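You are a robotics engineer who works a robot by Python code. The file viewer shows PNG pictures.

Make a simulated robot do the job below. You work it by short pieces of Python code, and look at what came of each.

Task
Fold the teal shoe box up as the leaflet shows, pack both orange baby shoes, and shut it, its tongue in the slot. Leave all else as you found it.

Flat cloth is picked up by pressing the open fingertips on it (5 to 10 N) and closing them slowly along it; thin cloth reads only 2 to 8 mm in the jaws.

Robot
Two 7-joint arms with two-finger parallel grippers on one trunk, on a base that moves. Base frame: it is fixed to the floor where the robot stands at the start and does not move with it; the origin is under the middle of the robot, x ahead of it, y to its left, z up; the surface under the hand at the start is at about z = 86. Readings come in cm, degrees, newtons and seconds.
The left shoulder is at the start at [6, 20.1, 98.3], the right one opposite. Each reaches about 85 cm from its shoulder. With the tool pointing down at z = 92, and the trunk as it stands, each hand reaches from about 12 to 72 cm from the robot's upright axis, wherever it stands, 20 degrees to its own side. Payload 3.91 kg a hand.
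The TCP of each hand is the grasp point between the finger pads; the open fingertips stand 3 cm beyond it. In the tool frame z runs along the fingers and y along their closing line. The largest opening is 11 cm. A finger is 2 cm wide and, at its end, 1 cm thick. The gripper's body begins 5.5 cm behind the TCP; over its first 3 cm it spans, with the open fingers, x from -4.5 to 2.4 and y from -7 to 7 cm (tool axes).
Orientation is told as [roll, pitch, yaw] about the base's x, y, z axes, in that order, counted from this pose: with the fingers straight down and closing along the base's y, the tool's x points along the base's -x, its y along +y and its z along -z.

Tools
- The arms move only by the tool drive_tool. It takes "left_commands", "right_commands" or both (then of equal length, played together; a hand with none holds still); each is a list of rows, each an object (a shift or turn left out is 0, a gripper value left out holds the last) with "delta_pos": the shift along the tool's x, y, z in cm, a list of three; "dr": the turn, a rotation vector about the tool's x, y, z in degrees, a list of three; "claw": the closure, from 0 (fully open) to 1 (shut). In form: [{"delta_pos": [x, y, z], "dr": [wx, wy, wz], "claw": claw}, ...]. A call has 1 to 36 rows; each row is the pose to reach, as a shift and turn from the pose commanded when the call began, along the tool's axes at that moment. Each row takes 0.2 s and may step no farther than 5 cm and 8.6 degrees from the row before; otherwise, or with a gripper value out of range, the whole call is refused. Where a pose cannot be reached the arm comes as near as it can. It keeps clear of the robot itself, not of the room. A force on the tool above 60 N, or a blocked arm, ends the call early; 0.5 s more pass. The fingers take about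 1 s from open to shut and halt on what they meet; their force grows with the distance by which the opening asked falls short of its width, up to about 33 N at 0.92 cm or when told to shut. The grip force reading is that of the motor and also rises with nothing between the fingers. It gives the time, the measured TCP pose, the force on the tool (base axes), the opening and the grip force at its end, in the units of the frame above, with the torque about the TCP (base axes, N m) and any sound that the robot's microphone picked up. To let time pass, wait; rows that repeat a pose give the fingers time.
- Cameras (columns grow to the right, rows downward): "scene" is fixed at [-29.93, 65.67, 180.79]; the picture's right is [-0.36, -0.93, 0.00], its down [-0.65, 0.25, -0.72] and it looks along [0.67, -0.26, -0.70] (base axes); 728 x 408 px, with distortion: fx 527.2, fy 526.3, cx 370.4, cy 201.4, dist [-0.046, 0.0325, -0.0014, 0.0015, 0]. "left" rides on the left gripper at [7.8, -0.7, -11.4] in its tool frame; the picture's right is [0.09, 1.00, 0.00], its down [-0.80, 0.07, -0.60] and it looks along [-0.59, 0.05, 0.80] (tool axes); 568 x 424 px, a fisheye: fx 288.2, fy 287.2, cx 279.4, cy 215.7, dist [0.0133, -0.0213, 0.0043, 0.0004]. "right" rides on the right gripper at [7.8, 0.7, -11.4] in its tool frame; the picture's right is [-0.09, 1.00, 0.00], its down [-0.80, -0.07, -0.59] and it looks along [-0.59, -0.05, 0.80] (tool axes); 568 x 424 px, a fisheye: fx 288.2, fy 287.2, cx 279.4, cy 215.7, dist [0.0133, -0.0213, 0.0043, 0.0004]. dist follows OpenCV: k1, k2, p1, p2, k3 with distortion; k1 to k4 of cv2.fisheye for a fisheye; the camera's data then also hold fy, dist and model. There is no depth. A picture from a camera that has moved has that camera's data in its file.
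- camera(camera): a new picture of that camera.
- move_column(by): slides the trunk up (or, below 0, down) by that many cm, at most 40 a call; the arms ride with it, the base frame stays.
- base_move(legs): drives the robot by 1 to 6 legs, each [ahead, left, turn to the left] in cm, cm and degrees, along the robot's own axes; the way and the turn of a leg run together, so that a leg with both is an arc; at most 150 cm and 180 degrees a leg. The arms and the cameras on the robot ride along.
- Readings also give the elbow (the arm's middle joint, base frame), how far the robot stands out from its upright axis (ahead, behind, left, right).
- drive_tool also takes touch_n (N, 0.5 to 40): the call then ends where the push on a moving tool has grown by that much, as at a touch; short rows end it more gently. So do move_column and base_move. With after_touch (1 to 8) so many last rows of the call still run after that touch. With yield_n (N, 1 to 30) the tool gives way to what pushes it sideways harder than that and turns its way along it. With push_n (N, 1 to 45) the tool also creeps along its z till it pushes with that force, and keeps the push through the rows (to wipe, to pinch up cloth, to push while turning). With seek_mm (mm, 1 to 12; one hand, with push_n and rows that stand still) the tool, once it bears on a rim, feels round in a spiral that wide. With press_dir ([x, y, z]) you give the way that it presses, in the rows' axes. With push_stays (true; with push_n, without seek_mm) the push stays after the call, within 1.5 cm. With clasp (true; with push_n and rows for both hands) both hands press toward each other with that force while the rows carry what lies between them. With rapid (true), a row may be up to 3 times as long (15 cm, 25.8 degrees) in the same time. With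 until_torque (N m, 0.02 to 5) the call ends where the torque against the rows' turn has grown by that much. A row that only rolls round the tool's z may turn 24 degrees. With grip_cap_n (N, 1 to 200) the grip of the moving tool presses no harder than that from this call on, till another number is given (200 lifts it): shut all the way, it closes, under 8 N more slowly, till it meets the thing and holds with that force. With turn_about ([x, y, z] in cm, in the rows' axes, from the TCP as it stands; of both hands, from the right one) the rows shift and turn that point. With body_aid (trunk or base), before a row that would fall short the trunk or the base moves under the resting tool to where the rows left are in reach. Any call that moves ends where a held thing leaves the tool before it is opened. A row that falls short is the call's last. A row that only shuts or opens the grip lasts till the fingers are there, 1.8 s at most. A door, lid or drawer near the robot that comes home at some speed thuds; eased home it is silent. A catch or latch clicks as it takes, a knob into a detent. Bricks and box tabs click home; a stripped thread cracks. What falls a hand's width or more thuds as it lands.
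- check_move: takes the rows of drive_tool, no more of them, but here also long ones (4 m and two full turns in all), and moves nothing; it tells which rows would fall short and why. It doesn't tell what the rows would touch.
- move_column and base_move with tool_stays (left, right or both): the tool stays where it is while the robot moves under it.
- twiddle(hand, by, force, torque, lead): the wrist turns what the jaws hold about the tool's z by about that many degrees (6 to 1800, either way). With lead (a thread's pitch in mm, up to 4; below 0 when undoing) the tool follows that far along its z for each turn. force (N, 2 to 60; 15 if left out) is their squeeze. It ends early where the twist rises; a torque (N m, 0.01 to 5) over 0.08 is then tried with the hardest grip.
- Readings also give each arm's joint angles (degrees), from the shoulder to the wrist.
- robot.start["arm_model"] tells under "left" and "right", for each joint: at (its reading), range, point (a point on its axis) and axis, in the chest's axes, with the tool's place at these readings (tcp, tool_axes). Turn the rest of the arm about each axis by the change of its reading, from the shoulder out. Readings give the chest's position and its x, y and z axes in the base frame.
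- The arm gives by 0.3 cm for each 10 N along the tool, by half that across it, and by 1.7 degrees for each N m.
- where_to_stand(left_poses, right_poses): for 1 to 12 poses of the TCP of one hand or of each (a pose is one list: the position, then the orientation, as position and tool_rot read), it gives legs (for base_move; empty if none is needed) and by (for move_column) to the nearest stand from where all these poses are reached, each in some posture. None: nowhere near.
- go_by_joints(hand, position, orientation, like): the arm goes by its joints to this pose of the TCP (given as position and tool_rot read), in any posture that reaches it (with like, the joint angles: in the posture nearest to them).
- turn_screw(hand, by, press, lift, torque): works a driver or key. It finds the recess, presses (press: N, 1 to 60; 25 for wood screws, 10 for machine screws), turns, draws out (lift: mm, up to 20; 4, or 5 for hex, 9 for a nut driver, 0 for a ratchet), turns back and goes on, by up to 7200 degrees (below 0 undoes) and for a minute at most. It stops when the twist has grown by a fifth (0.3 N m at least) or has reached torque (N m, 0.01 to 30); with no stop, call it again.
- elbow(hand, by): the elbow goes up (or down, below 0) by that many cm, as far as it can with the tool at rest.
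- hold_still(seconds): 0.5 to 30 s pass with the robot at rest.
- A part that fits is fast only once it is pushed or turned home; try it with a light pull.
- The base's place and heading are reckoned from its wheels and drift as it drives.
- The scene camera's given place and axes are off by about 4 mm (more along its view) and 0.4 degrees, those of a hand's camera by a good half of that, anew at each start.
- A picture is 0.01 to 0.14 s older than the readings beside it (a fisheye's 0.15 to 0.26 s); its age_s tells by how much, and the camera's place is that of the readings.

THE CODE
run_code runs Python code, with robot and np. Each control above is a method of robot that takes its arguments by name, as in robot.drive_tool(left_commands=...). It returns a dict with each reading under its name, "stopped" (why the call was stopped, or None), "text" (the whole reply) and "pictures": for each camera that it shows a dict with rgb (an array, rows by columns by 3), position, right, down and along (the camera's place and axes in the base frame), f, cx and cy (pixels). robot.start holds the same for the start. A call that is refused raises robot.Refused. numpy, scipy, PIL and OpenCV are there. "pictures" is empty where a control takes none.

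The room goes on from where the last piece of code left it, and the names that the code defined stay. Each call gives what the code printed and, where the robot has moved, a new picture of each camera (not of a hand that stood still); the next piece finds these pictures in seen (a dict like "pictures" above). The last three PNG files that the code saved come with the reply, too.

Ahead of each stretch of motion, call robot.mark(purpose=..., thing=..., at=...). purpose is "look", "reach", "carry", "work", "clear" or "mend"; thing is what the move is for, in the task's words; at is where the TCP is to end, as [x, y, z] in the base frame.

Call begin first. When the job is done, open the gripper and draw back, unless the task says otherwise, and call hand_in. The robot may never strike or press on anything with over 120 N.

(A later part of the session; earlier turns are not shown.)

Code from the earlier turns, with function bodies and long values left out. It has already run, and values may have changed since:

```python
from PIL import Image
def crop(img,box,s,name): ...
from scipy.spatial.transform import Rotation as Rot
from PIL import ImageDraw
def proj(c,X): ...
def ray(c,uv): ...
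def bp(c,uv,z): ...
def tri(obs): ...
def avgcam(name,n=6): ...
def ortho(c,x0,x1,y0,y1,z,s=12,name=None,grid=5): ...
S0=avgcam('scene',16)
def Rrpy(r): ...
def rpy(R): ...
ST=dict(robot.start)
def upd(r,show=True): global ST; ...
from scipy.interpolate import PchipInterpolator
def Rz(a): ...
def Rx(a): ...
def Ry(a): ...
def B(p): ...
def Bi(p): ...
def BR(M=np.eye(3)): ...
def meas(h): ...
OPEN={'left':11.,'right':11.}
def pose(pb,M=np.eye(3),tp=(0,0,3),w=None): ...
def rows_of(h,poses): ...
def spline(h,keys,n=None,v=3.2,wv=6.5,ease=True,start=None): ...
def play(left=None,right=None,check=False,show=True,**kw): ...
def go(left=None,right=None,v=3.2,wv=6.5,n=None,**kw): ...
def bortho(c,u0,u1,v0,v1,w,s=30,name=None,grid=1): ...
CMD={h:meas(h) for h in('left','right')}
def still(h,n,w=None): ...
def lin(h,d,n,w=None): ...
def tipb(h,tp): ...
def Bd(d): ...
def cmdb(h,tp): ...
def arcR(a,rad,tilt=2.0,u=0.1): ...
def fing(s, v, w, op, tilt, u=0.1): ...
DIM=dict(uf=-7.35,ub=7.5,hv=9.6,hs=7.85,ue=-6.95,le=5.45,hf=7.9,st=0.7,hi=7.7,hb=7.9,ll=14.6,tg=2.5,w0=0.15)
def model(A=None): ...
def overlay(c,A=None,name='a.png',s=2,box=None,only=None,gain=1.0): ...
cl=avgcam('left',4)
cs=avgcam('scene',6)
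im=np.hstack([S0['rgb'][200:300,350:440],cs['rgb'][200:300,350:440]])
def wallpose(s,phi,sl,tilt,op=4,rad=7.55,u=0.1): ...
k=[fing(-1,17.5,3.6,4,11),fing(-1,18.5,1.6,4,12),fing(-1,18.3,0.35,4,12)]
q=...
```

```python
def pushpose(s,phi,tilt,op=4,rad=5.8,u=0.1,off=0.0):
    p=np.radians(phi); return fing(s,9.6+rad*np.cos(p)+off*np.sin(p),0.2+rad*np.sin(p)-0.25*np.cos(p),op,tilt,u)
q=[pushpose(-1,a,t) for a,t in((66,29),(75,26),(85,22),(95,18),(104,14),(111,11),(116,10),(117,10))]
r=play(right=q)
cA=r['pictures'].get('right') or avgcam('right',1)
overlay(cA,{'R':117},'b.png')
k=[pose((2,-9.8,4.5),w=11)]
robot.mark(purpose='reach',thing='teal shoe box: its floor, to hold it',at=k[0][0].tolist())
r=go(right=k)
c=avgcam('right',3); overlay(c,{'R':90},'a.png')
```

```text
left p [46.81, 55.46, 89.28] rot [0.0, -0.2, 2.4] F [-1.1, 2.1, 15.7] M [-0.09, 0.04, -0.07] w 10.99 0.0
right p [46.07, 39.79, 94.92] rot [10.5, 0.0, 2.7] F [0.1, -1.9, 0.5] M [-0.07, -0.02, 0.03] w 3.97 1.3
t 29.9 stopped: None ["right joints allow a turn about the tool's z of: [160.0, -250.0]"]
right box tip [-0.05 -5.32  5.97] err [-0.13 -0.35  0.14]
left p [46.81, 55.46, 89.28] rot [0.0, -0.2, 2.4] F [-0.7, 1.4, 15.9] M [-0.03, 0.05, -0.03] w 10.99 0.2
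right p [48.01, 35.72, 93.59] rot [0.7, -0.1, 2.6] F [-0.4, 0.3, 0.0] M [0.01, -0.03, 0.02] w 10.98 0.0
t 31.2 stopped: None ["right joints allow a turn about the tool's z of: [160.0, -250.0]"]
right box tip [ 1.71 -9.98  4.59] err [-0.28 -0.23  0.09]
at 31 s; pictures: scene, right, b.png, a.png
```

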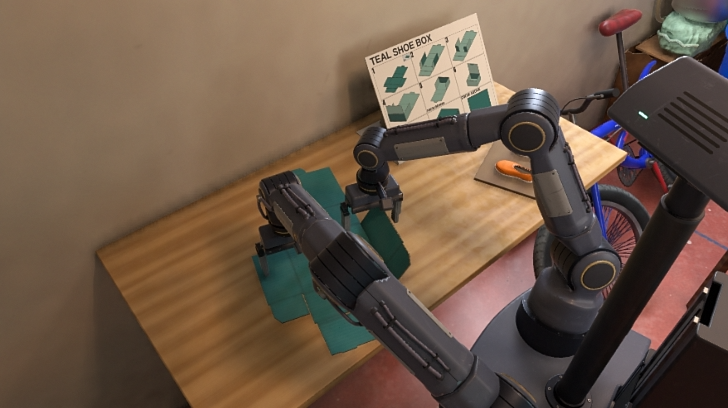

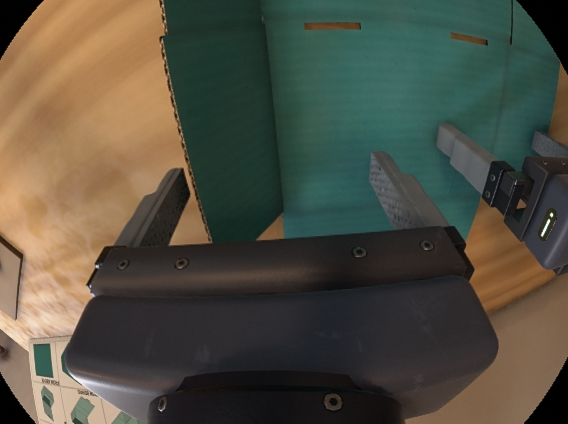

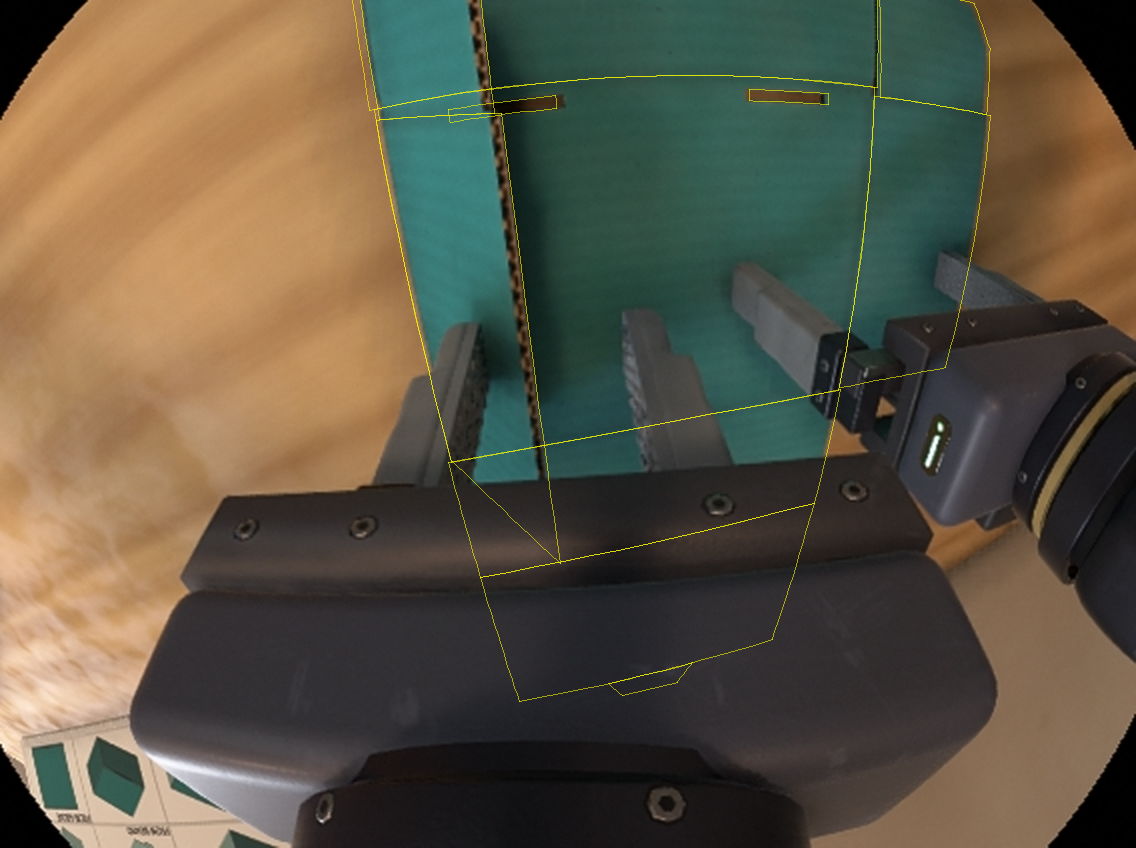

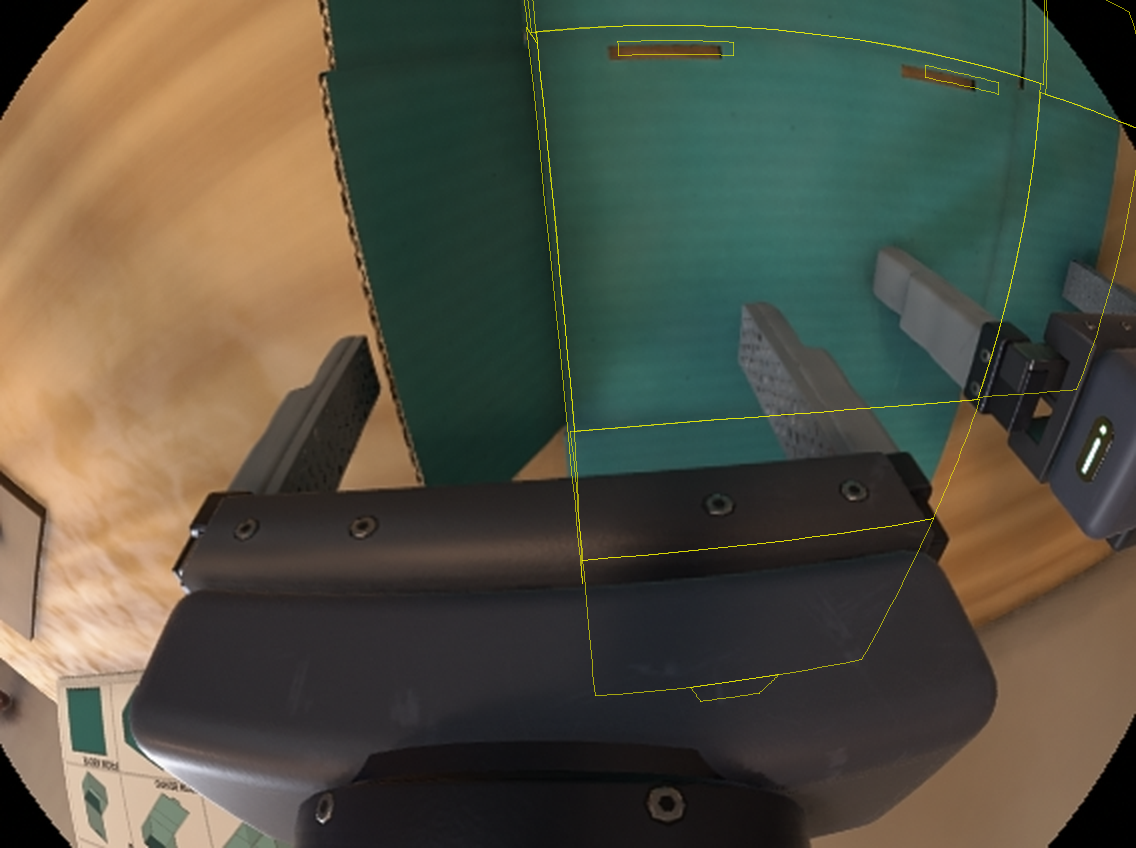

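```python
print(c['position'],Bi(c['position']),c['right'],c['along'])
p,R=meas('right'); print(p+R@np.array([7.8,.7,-11.4]))
r=robot.camera(camera='right'); print(r['text']); c2=r['pictures']['right']; print(c2['position'],c2['right'],c2['along'])
overlay(c2,{'R':55},'a.png')
```

```text
[ 40.08  36.14 104.73] [-6.2  -9.24 18.73] [0.04 1.   0.01] [ 0.59 -0.01 -0.8 ]
[ 40.17  35.93 104.98]
taken
[ 40.08  36.14 104.73] [0.04 1.   0.01] [ 0.59 -0.01 -0.8 ]
at 31 s; pictures: a.png
```

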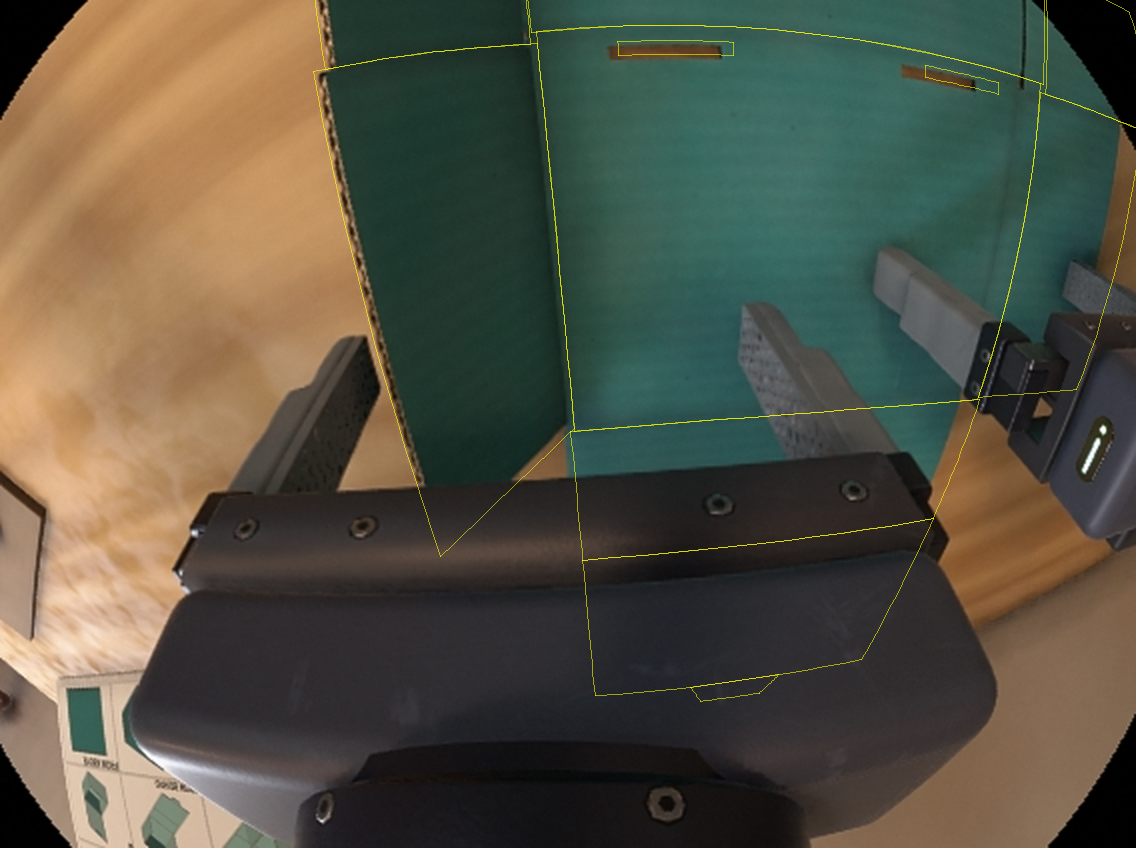

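```python
DIM.update(uf=-7.3,ub=7.35,hv=9.45,hs=7.8,ue=-6.95,le=5.35,hf=7.8,st=0.7,hi=7.6,hb=7.8,ll=14.5,w0=0.25)
def pushpose(s,phi,tilt,op=4,rad=5.8,u=0.3,off=0.1):
    p=np.radians(phi); return fing(s,9.5+rad*np.cos(p)+off*np.sin(p),0.2+rad*np.sin(p)-0.2*np.cos(p),op,tilt,u)
robot.mark(purpose='work',thing='teal shoe box: crease the right side wall',at=pushpose(-1,152,24)[0].tolist())
k=[pushpose(-1,62,12,8,u=1.5),pushpose(-1,80,18,4,u=0.8),pushpose(-1,100,20),pushpose(-1,118,22)]
r=go(right=k,v=1.3,show=False)
q=[pushpose(-1,a,24) for a in(124,130,136,141,146,150,152,152,152)]
r=play(right=q,touch_n=8)
c=avgcam('right',2); overlay(c,{'R':152},'a.png'); c=avgcam('left',2); overlay(c,{'R':152},'b.png')
```

```text
left p [46.81, 55.45, 89.28] rot [0.0, -0.2, 2.4] F [-0.2, 0.8, 15.3] M [-0.03, 0.09, 0.0] w 10.99 0.0
right p [46.38, 41.08, 93.55] rot [24.2, -0.2, 2.5] F [0.4, -2.1, 1.7] M [-0.11, -0.01, 0.0] w 4.0 0.8
t 35.6 stopped: stopped in row 7 (right hand): the force on the tool changed by as much as was asked; the commanded pose now lies on the row's line, as far along as the tool got ["right joints allow a turn about the tool's z of: [170.0, -260.0]", "stopped in row 7 (right hand): the force on the tool changed by as much as was asked; the commanded pose now lies on the row's line, as far along as the tool got"]
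right box tip [ 0.33 -3.36  4.81] err [ 0.06 -0.77  0.9 ]
at 36 s; pictures: scene, right, a.png, b.png
```

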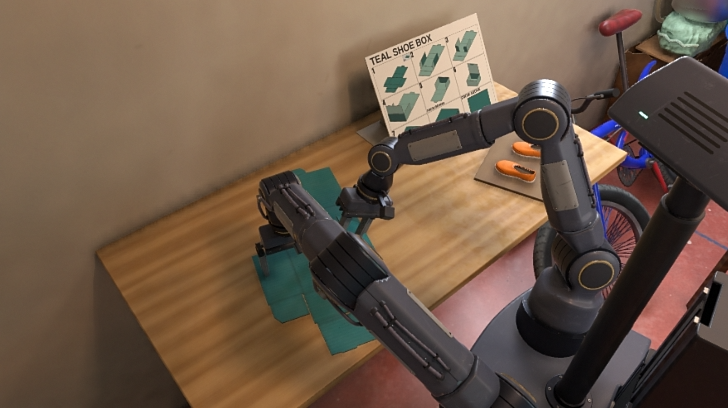

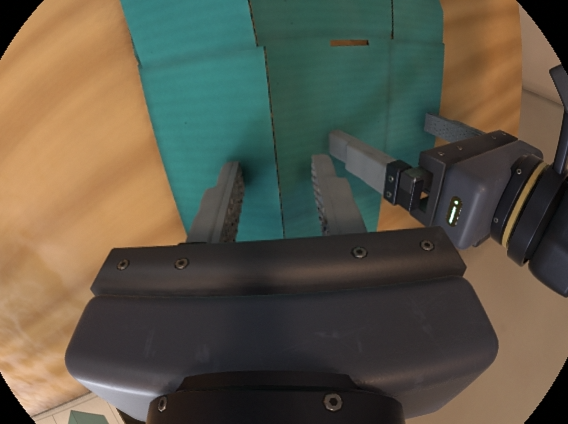

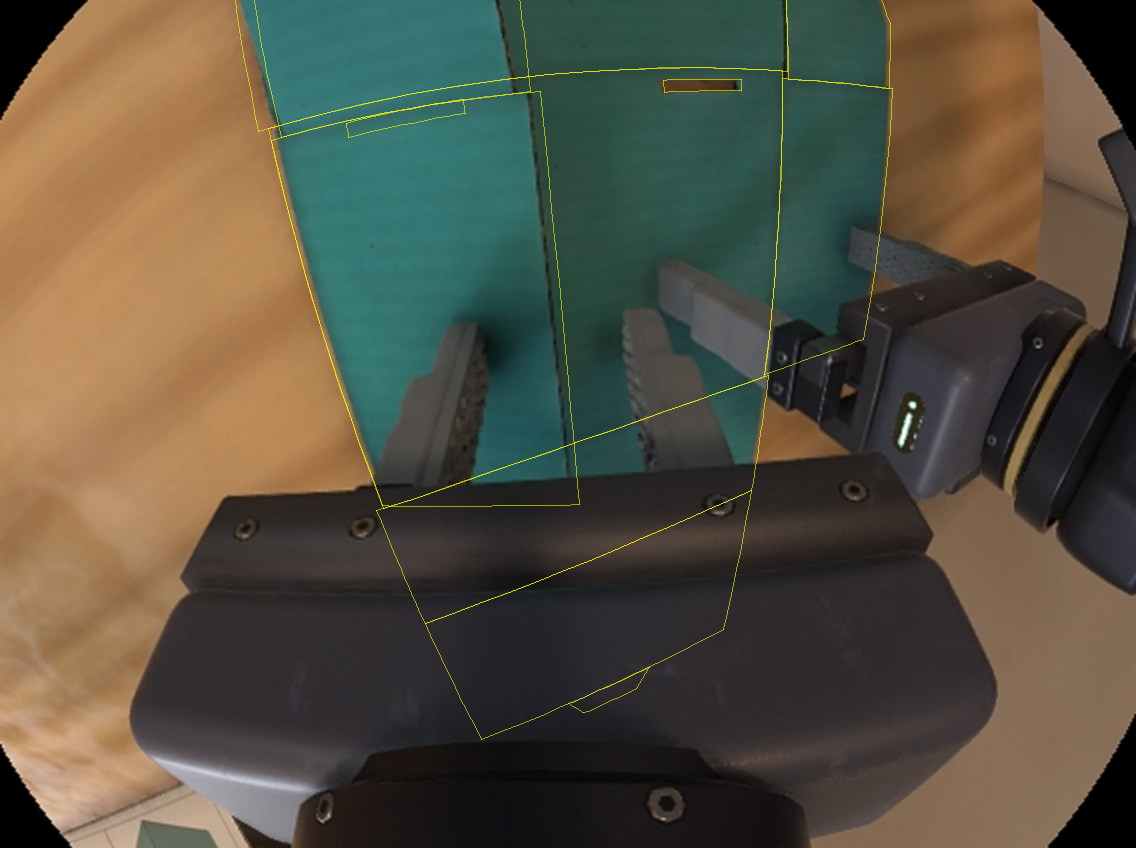

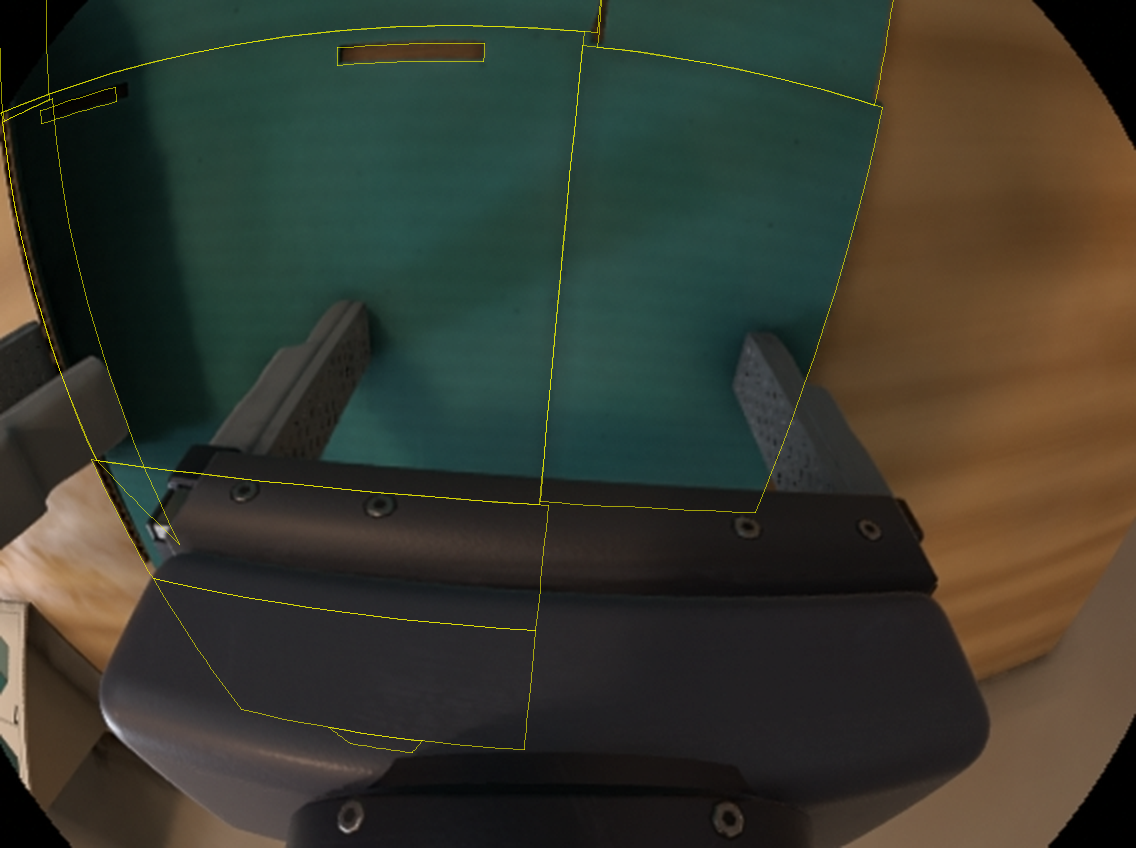

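```python
r=upd(robot.hold_still(seconds=1.5))
k=[pushpose(-1,118,18,5),pose((2,-9.6,5.0),w=11)]
robot.mark(purpose='reach',thing='teal shoe box: its floor, to hold it',at=k[-1][0].tolist())
r=go(right=k)
c=avgcam('right',3); overlay(c,{'R':80},'a.png')
```

```text
left p [46.81, 55.45, 89.28] rot [0.0, -0.2, 2.4] F [-1.3, 1.2, 14.9] M [-0.06, 0.12, -0.06] w 10.99 0.0
right p [46.38, 41.08, 93.55] rot [24.3, -0.2, 2.5] F [1.2, -3.1, 2.6] M [-0.09, 0.0, 0.04] w 4.0 0.3
t 37.1 stopped: None []
left p [46.81, 55.44, 89.28] rot [0.0, -0.2, 2.4] F [0.0, 0.9, 15.8] M [0.02, 0.09, -0.01] w 10.99 0.1
right p [48.18, 36.11, 93.98] rot [0.3, -0.1, 2.7] F [-0.2, 0.8, 0.1] M [-0.01, -0.03, 0.02] w 11.01 0.1
t 38.6 stopped: None ["right joints allow a turn about the tool's z of: [160.0, -250.0]"]
right box tip [ 1.9  -9.62  4.98] err [-0.1  -0.04 -0.02]
at 39 s; pictures: scene, right, a.png
```

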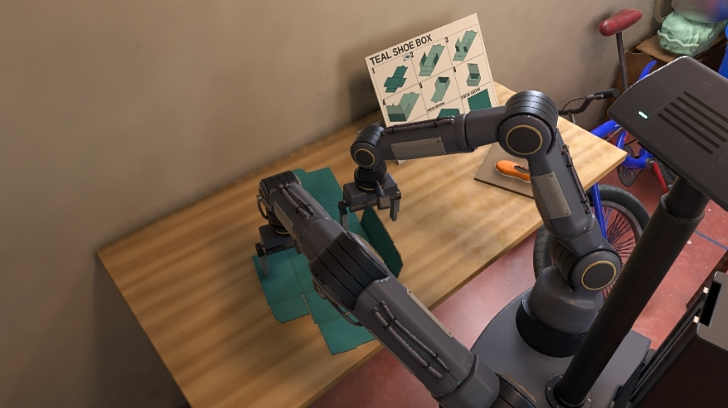

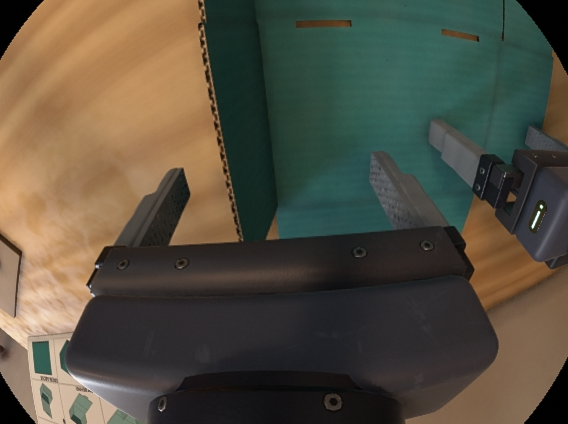

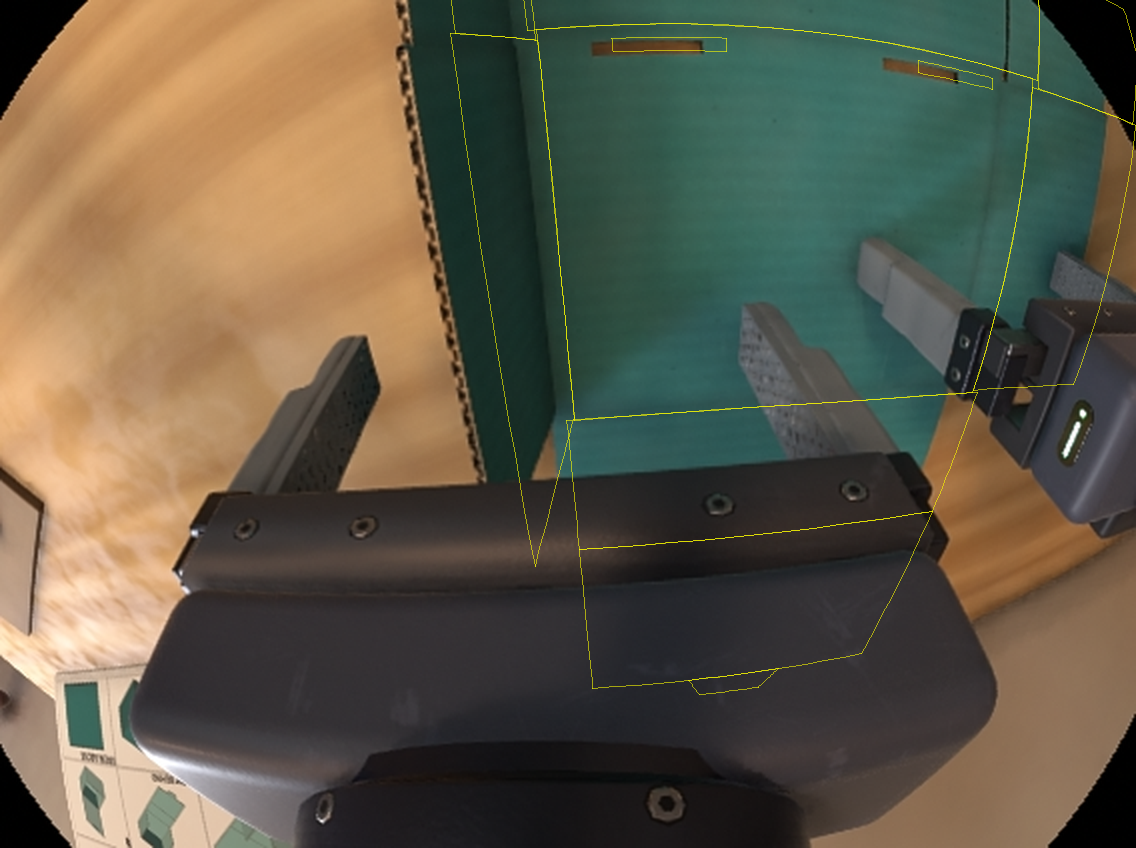

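```python
def fingers(h):
    p,R=meas(h); w=ST[h+'_grip_width']; out=[]
    for s in(-1,1):
        out.append(p+np.array([(1,s*w/2,0),(1,s*w/2,3),(-1,s*w/2,3),(-1,s*w/2,0)])@R.T)
    return out
def fov(c,name,s=3,box=None):
    im=Image.fromarray(c['rgb']); box=box or (0,0,im.width,im.height)
    im=im.crop(box); im=im.resize((int(im.width*s),int(im.height*s)),Image.LANCZOS); d=ImageDraw.Draw(im,'RGBA')
    for h in('left','right'):
        for P in fingers(h): d.line([tuple(x) for x in (proj(c,P)+.5-box[:2])*s],fill=(255,0,0,255))
    im.save(name)
cl=avgcam('left',2);cr=avgcam('right',2);cs=avgcam('scene',4)
print(cl['age_s'],cr['age_s'],cs['age_s'])
fov(cl,'a.png',2);fov(cr,'b.png',2);fov(cs,'c.png',5,(240,150,440,330))
for h,c in(('left',cl),('right',cr)):
    p,R=meas(h); print(R.T@(c['position']-p),R.T@c['right'],R.T@c['along'])
```

```text
0.226 0.208 0.046
[  7.83  -0.76 -11.3 ] [0.09 1.   0.  ] [-0.59  0.05  0.8 ]
[  7.94   0.76 -11.23] [-0.09  1.    0.  ] [-0.59 -0.05  0.8 ]
at 39 s; pictures: a.png, b.png, c.png
```

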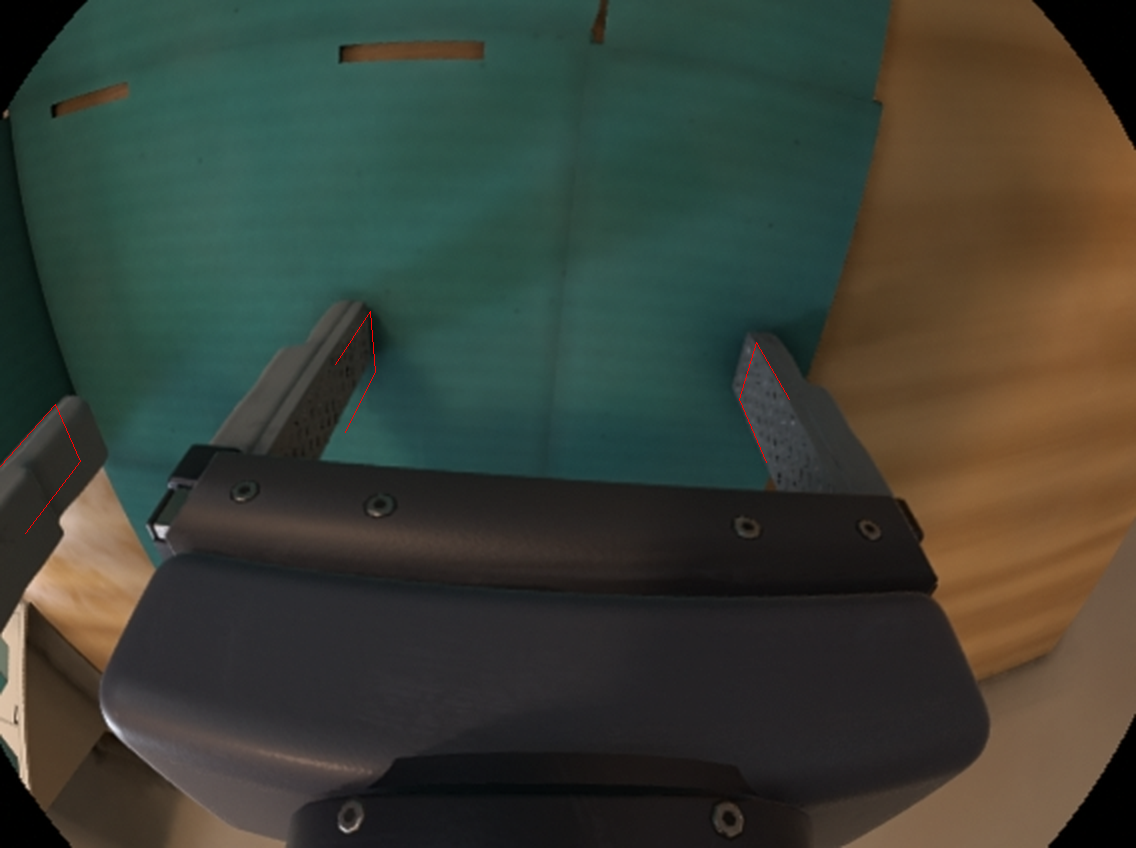

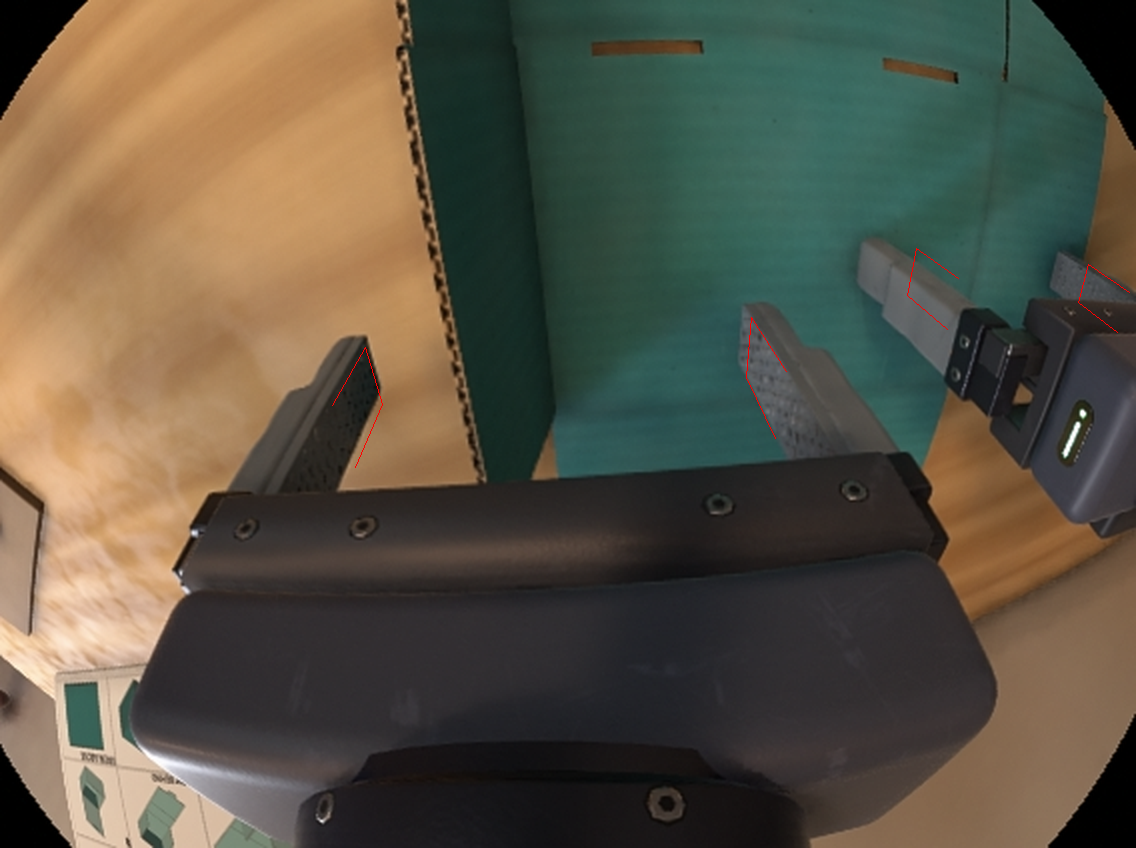

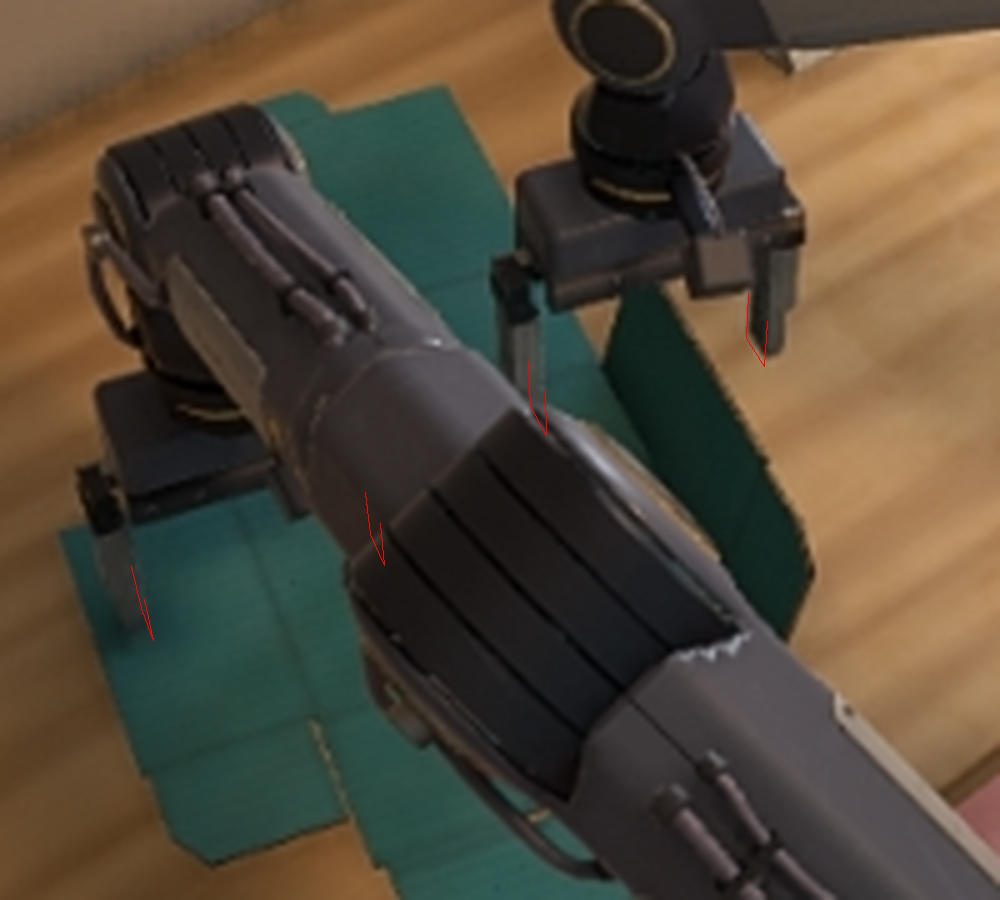

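```python
def spline(h,keys,n=None,v=3.2,wv=6.5,ease=True,start=None):
    p0,R0_=CMD[h] if start is None else start[:2]
    ps=[p0]+[k[0] for k in keys]; Rs=[R0_]+[k[1] for k in keys]; ws=[OPEN[h] if start is None else start[2]]
    for k in keys: ws.append(ws[-1] if k[2] is None else k[2])
    rv=[Rot.from_matrix(R0_.T@R).as_rotvec(degrees=True) for R in Rs]
    seg=[max(np.linalg.norm(ps[i+1]-ps[i])/v,np.degrees(Rot.from_matrix(Rs[i].T@Rs[i+1]).magnitude())/wv,abs(ws[i+1]-ws[i])/2.0,0.3) for i in range(len(keys))]
    t=np.r_[0,np.cumsum(seg)]; f=PchipInterpolator(t,np.c_[ps,rv,ws])
    if n is None: n=int(np.ceil(t[-1]*1.1))+3
    sp=np.ones(n)
    if ease and n>=4:
        sp[0]=0.45; sp[-1]=0.12; sp[-2]=0.45; sp[-3]=min(sp[-3],0.8)
    s=np.cumsum(sp)/sp.sum()
    return [(q[:3],R0_@Rot.from_rotvec(q[3:6],degrees=True).as_matrix(),q[6]) for q in f(s*t[-1])]
k=[pose((2.5,-9.6,0.9),w=11)]
robot.mark(purpose='work',thing='teal shoe box: hold its floor down',at=k[0][0].tolist())
go(right=k,show=False)
r=play(right=still('right',8),push_n=16,push_stays=True)
c=avgcam('right',3); overlay(c,{'R':74},'a.png')
```

```text
left p [46.8, 55.44, 89.28] rot [0.0, -0.4, 2.5] F [0.6, 1.4, 15.8] M [-0.08, 0.01, -0.04] w 10.99 0.1
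right p [48.59, 36.19, 89.07] rot [1.4, 0.2, 2.6] F [-3.2, -3.2, 15.7] M [0.45, 0.08, 0.02] w 10.92 0.1
t 41.7 stopped: None ["right joints allow a turn about the tool's z of: [160.0, -250.0]"]
right box tip [ 2.3  -9.5   0.07] err [-0.19  0.02 -0.83]
at 42 s; pictures: scene, right, a.png
```

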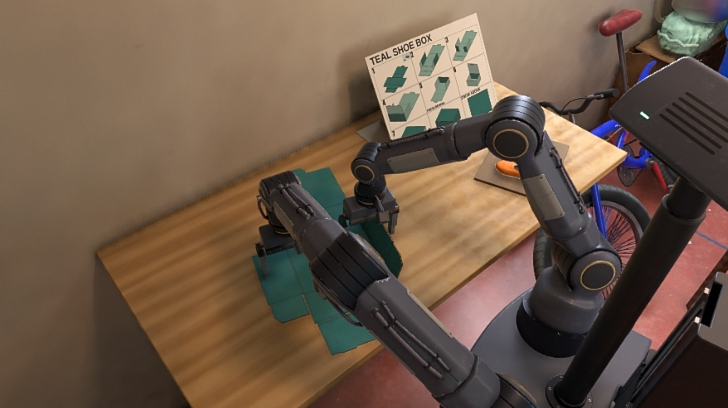

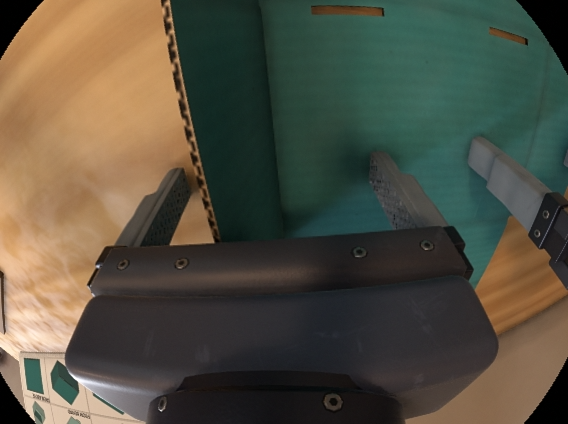

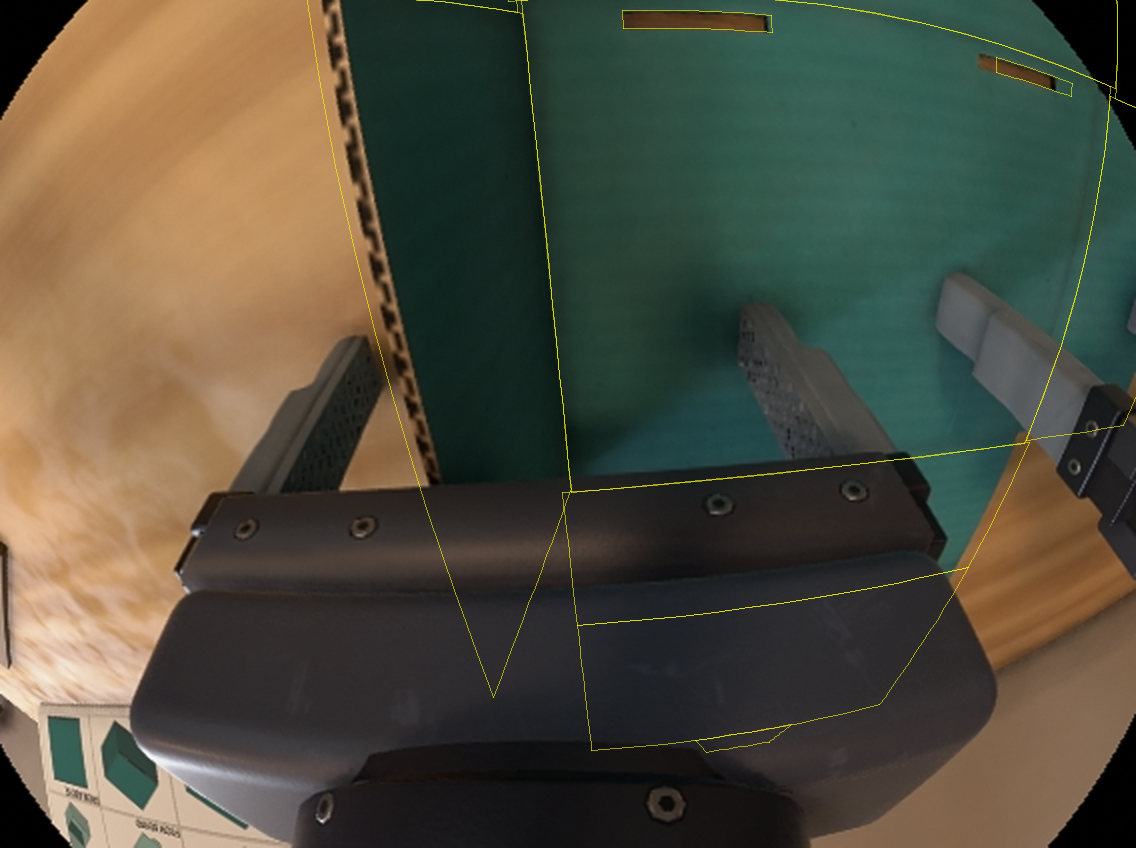

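```python
def fing2(s,u,v,w,op,tilt,psi=0,gam=0,cx=-1):
    return pose((u,s*v,w),Rz(-s*gam)@Ry(-psi)@Rx(-s*tilt),tp=(cx,s*op/2,3),w=op)
k=[fing2(1,2.2,15.6,1.5,11,1,0,1),fing2(1,0.6,17.9,1.3,11,2.3,0,6)]
robot.mark(purpose='reach',thing='teal shoe box: left side wall',at=k[-1][0].tolist())
r=go(left=k)
print(tipb('left',(-1,5.5,3)))
c=avgcam('left',3); bortho(c,-8,8,6,22,0.25,60,'a.png')
```

```text
left p [44.1, 58.32, 89.8] rot [-2.3, 0.2, -3.1] F [-0.3, 0.8, 0.1] M [-0.02, 0.0, 0.03] w 11.0 0.1
right p [48.59, 36.19, 89.07] rot [1.4, 0.3, 2.6] F [-2.1, -3.9, 16.7] M [0.43, 0.1, -0.01] w 10.92 0.0
t 43.0 stopped: None ["left joints allow a turn about the tool's z of: [170.0, -220.0]"]
left box tip [-1.2  12.62  0.8 ] err [-0.22  0.07 -0.72]
[ 0.34 17.99  0.58]
at 43 s; pictures: scene, left, a.png
```

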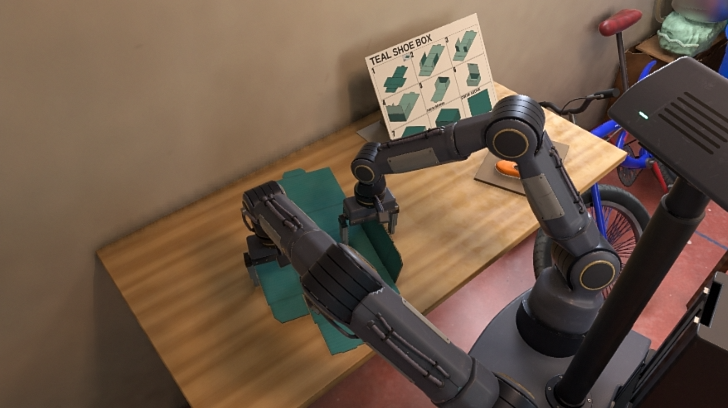

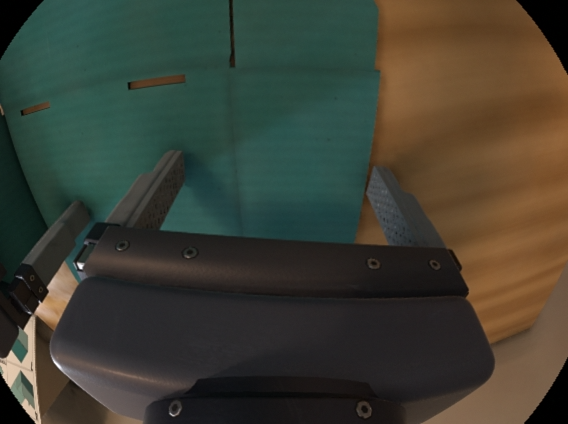

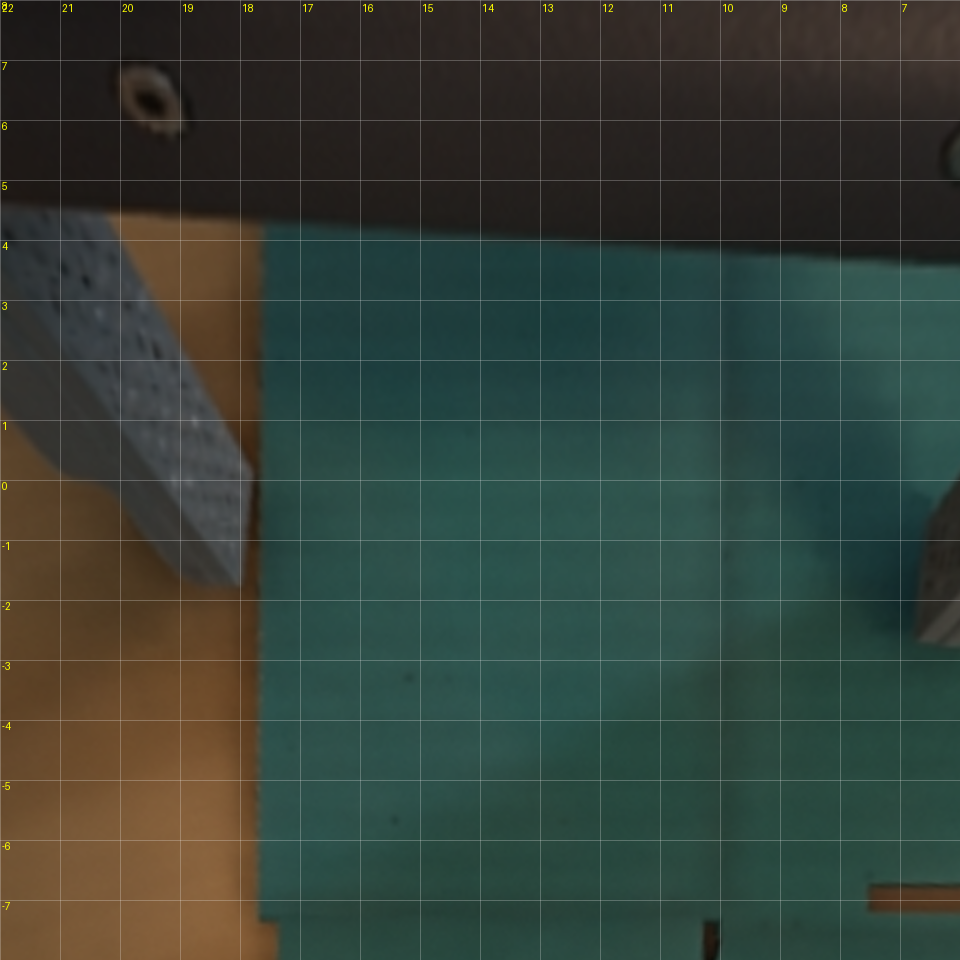

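```python
CMD['left']=meas('left')
r=play(left=lin('left',Bd((0,0.0,-1.1)),8),touch_n=2)
print(tipb('left',(-1,5.5,3)),tipb('left',(0,-5.5,3)))
c=avgcam('left',3); bortho(c,-8,8,6,22,0.25,60,'a.png')
```

```text
left p [44.33, 58.15, 89.33] rot [-2.3, 0.1, -2.9] F [-0.2, 0.1, 0.5] M [0.02, 0.01, -0.01] w 10.99 0.0
right p [48.59, 36.2, 89.07] rot [1.4, 0.2, 2.6] F [-3.1, -3.2, 15.6] M [0.45, 0.08, -0.01] w 10.93 0.1
t 44.8 stopped: stopped in row 6 (left hand): the force on the tool changed by as much as was asked; the commanded pose now lies on the row's line, as far along as the tool got ["left joints allow a turn about the tool's z of: [170.0, -220.0]", "stopped in row 6 (left hand): the force on the tool changed by as much as was asked; the commanded pose now lies on the row's line, as far along as the tool got"]
left box tip [-0.97 12.44  0.33] err [ 0.23 -0.17  0.63]
[ 0.55 17.81  0.11] [-1.49  6.97  0.55]
at 45 s; pictures: scene, left, a.png
```

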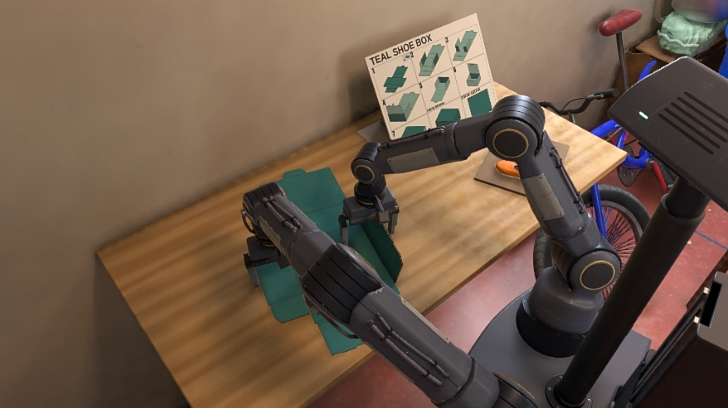

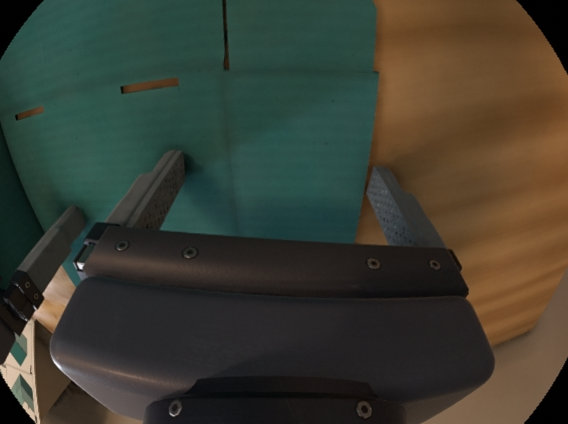

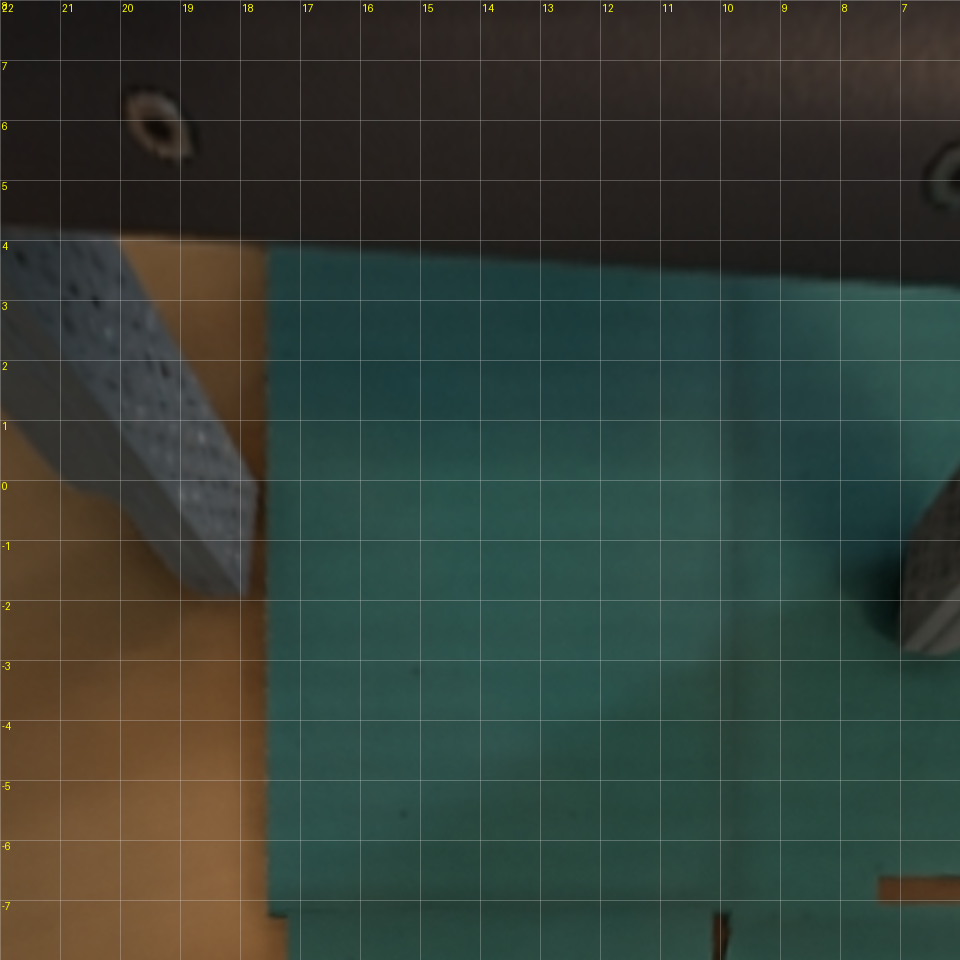

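```python
def fing2(s,u,v,w,op,tilt,psi=0,gam=0,cx=-1):
    return pose((u,s*v,w),Rz(-s*gam)@Rx(-s*tilt)@Ry(-psi),tp=(cx,s*op/2,3),w=op)
def wl(phi,sl,tilt,psi,gam,rad=7.33,op=11):
    p=np.radians(phi);t=np.radians(tilt)
    return fing2(1,0.55,9.75+rad*np.cos(p)-sl*np.sin(t),0.12+rad*np.sin(p)-sl*np.cos(t),op,tilt,psi,gam)
robot.mark(purpose='work',thing='teal shoe box: fold the left side wall up',at=wl(60,1.4,30,12,0)[0].tolist())
q=[wl(0.05,0,2.3,0,5.5,7.75),wl(0.1,0,2.3,0,5.5,7.45),wl(0.2,0,2.3,0,5.5),wl(0.4,0,2.3,0,5.5)]
q+=[wl(*a) for a in((1.8,0,2.3,3,5.5),(4,0,2.3,9,5.5),(6,0,2.3,16,5.5),(8,0,2.3,22,5),(9,0,2.5,24,2),(11,0,4,24,0),(15,0,8,24,0),(21,0,13,24,0),(28,0,19,24,0),(36,0.1,25,24,0),(44,0.4,30,24,0),(52,0.9,30,20,0),(59,1.35,30,13,0),(60,1.4,30,12,0))]
play(left=q,check=True)
```

```text
every row is in reach
at 45 s; pictures: scene
```

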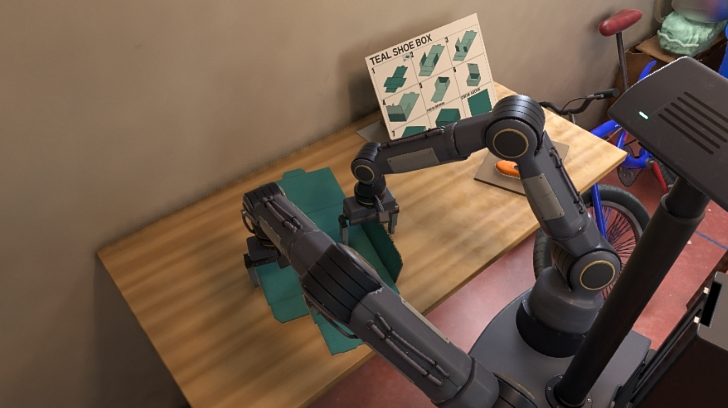

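```python
r=play(left=q)
```

```text
left p [44.31, 55.1, 96.36] rot [-30.7, -10.3, 8.2] F [0.3, -1.6, -0.2] M [0.0, 0.02, 0.05] w 11.0 0.0
right p [48.61, 36.2, 89.07] rot [1.4, 0.2, 2.6] F [-2.8, -4.0, 15.3] M [0.5, 0.08, 0.01] w 10.89 0.0
t 48.9 stopped: None ["left joints allow a turn about the tool's z of: [180.0, -210.0]"]
left box tip [-0.5   8.03  7.82] err [-0.07  0.19 -0.01]
at 49 s; pictures: scene, left
```

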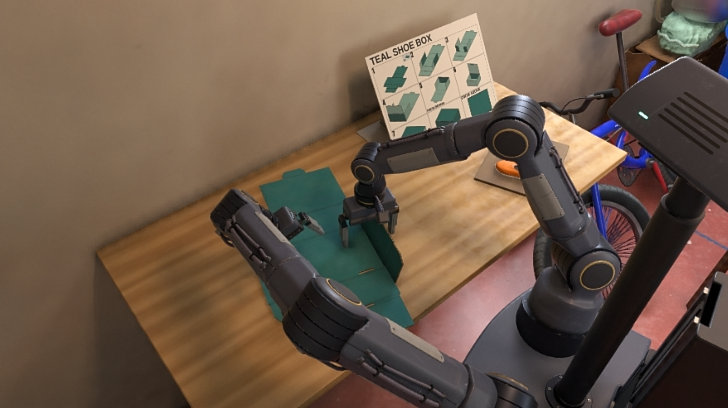

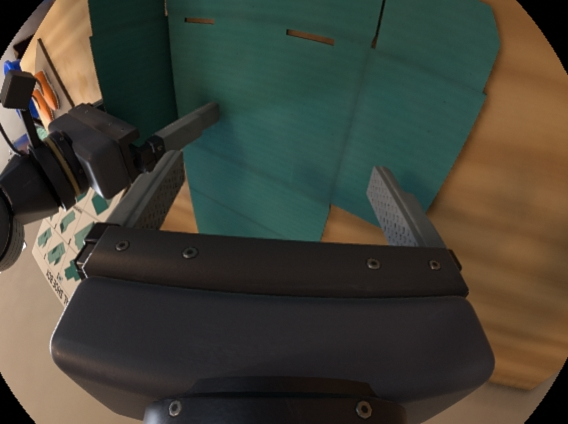

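```python
c=avgcam('left',3); overlay(c,{'R':76,'L':0},'a.png',3,(150,0,568,300),gain=1.4)
c=avgcam('right',3); overlay(c,{'R':76,'L':0},'b.png',2,gain=1.3)
```

```text
at 49 s; pictures: a.png, b.png
```

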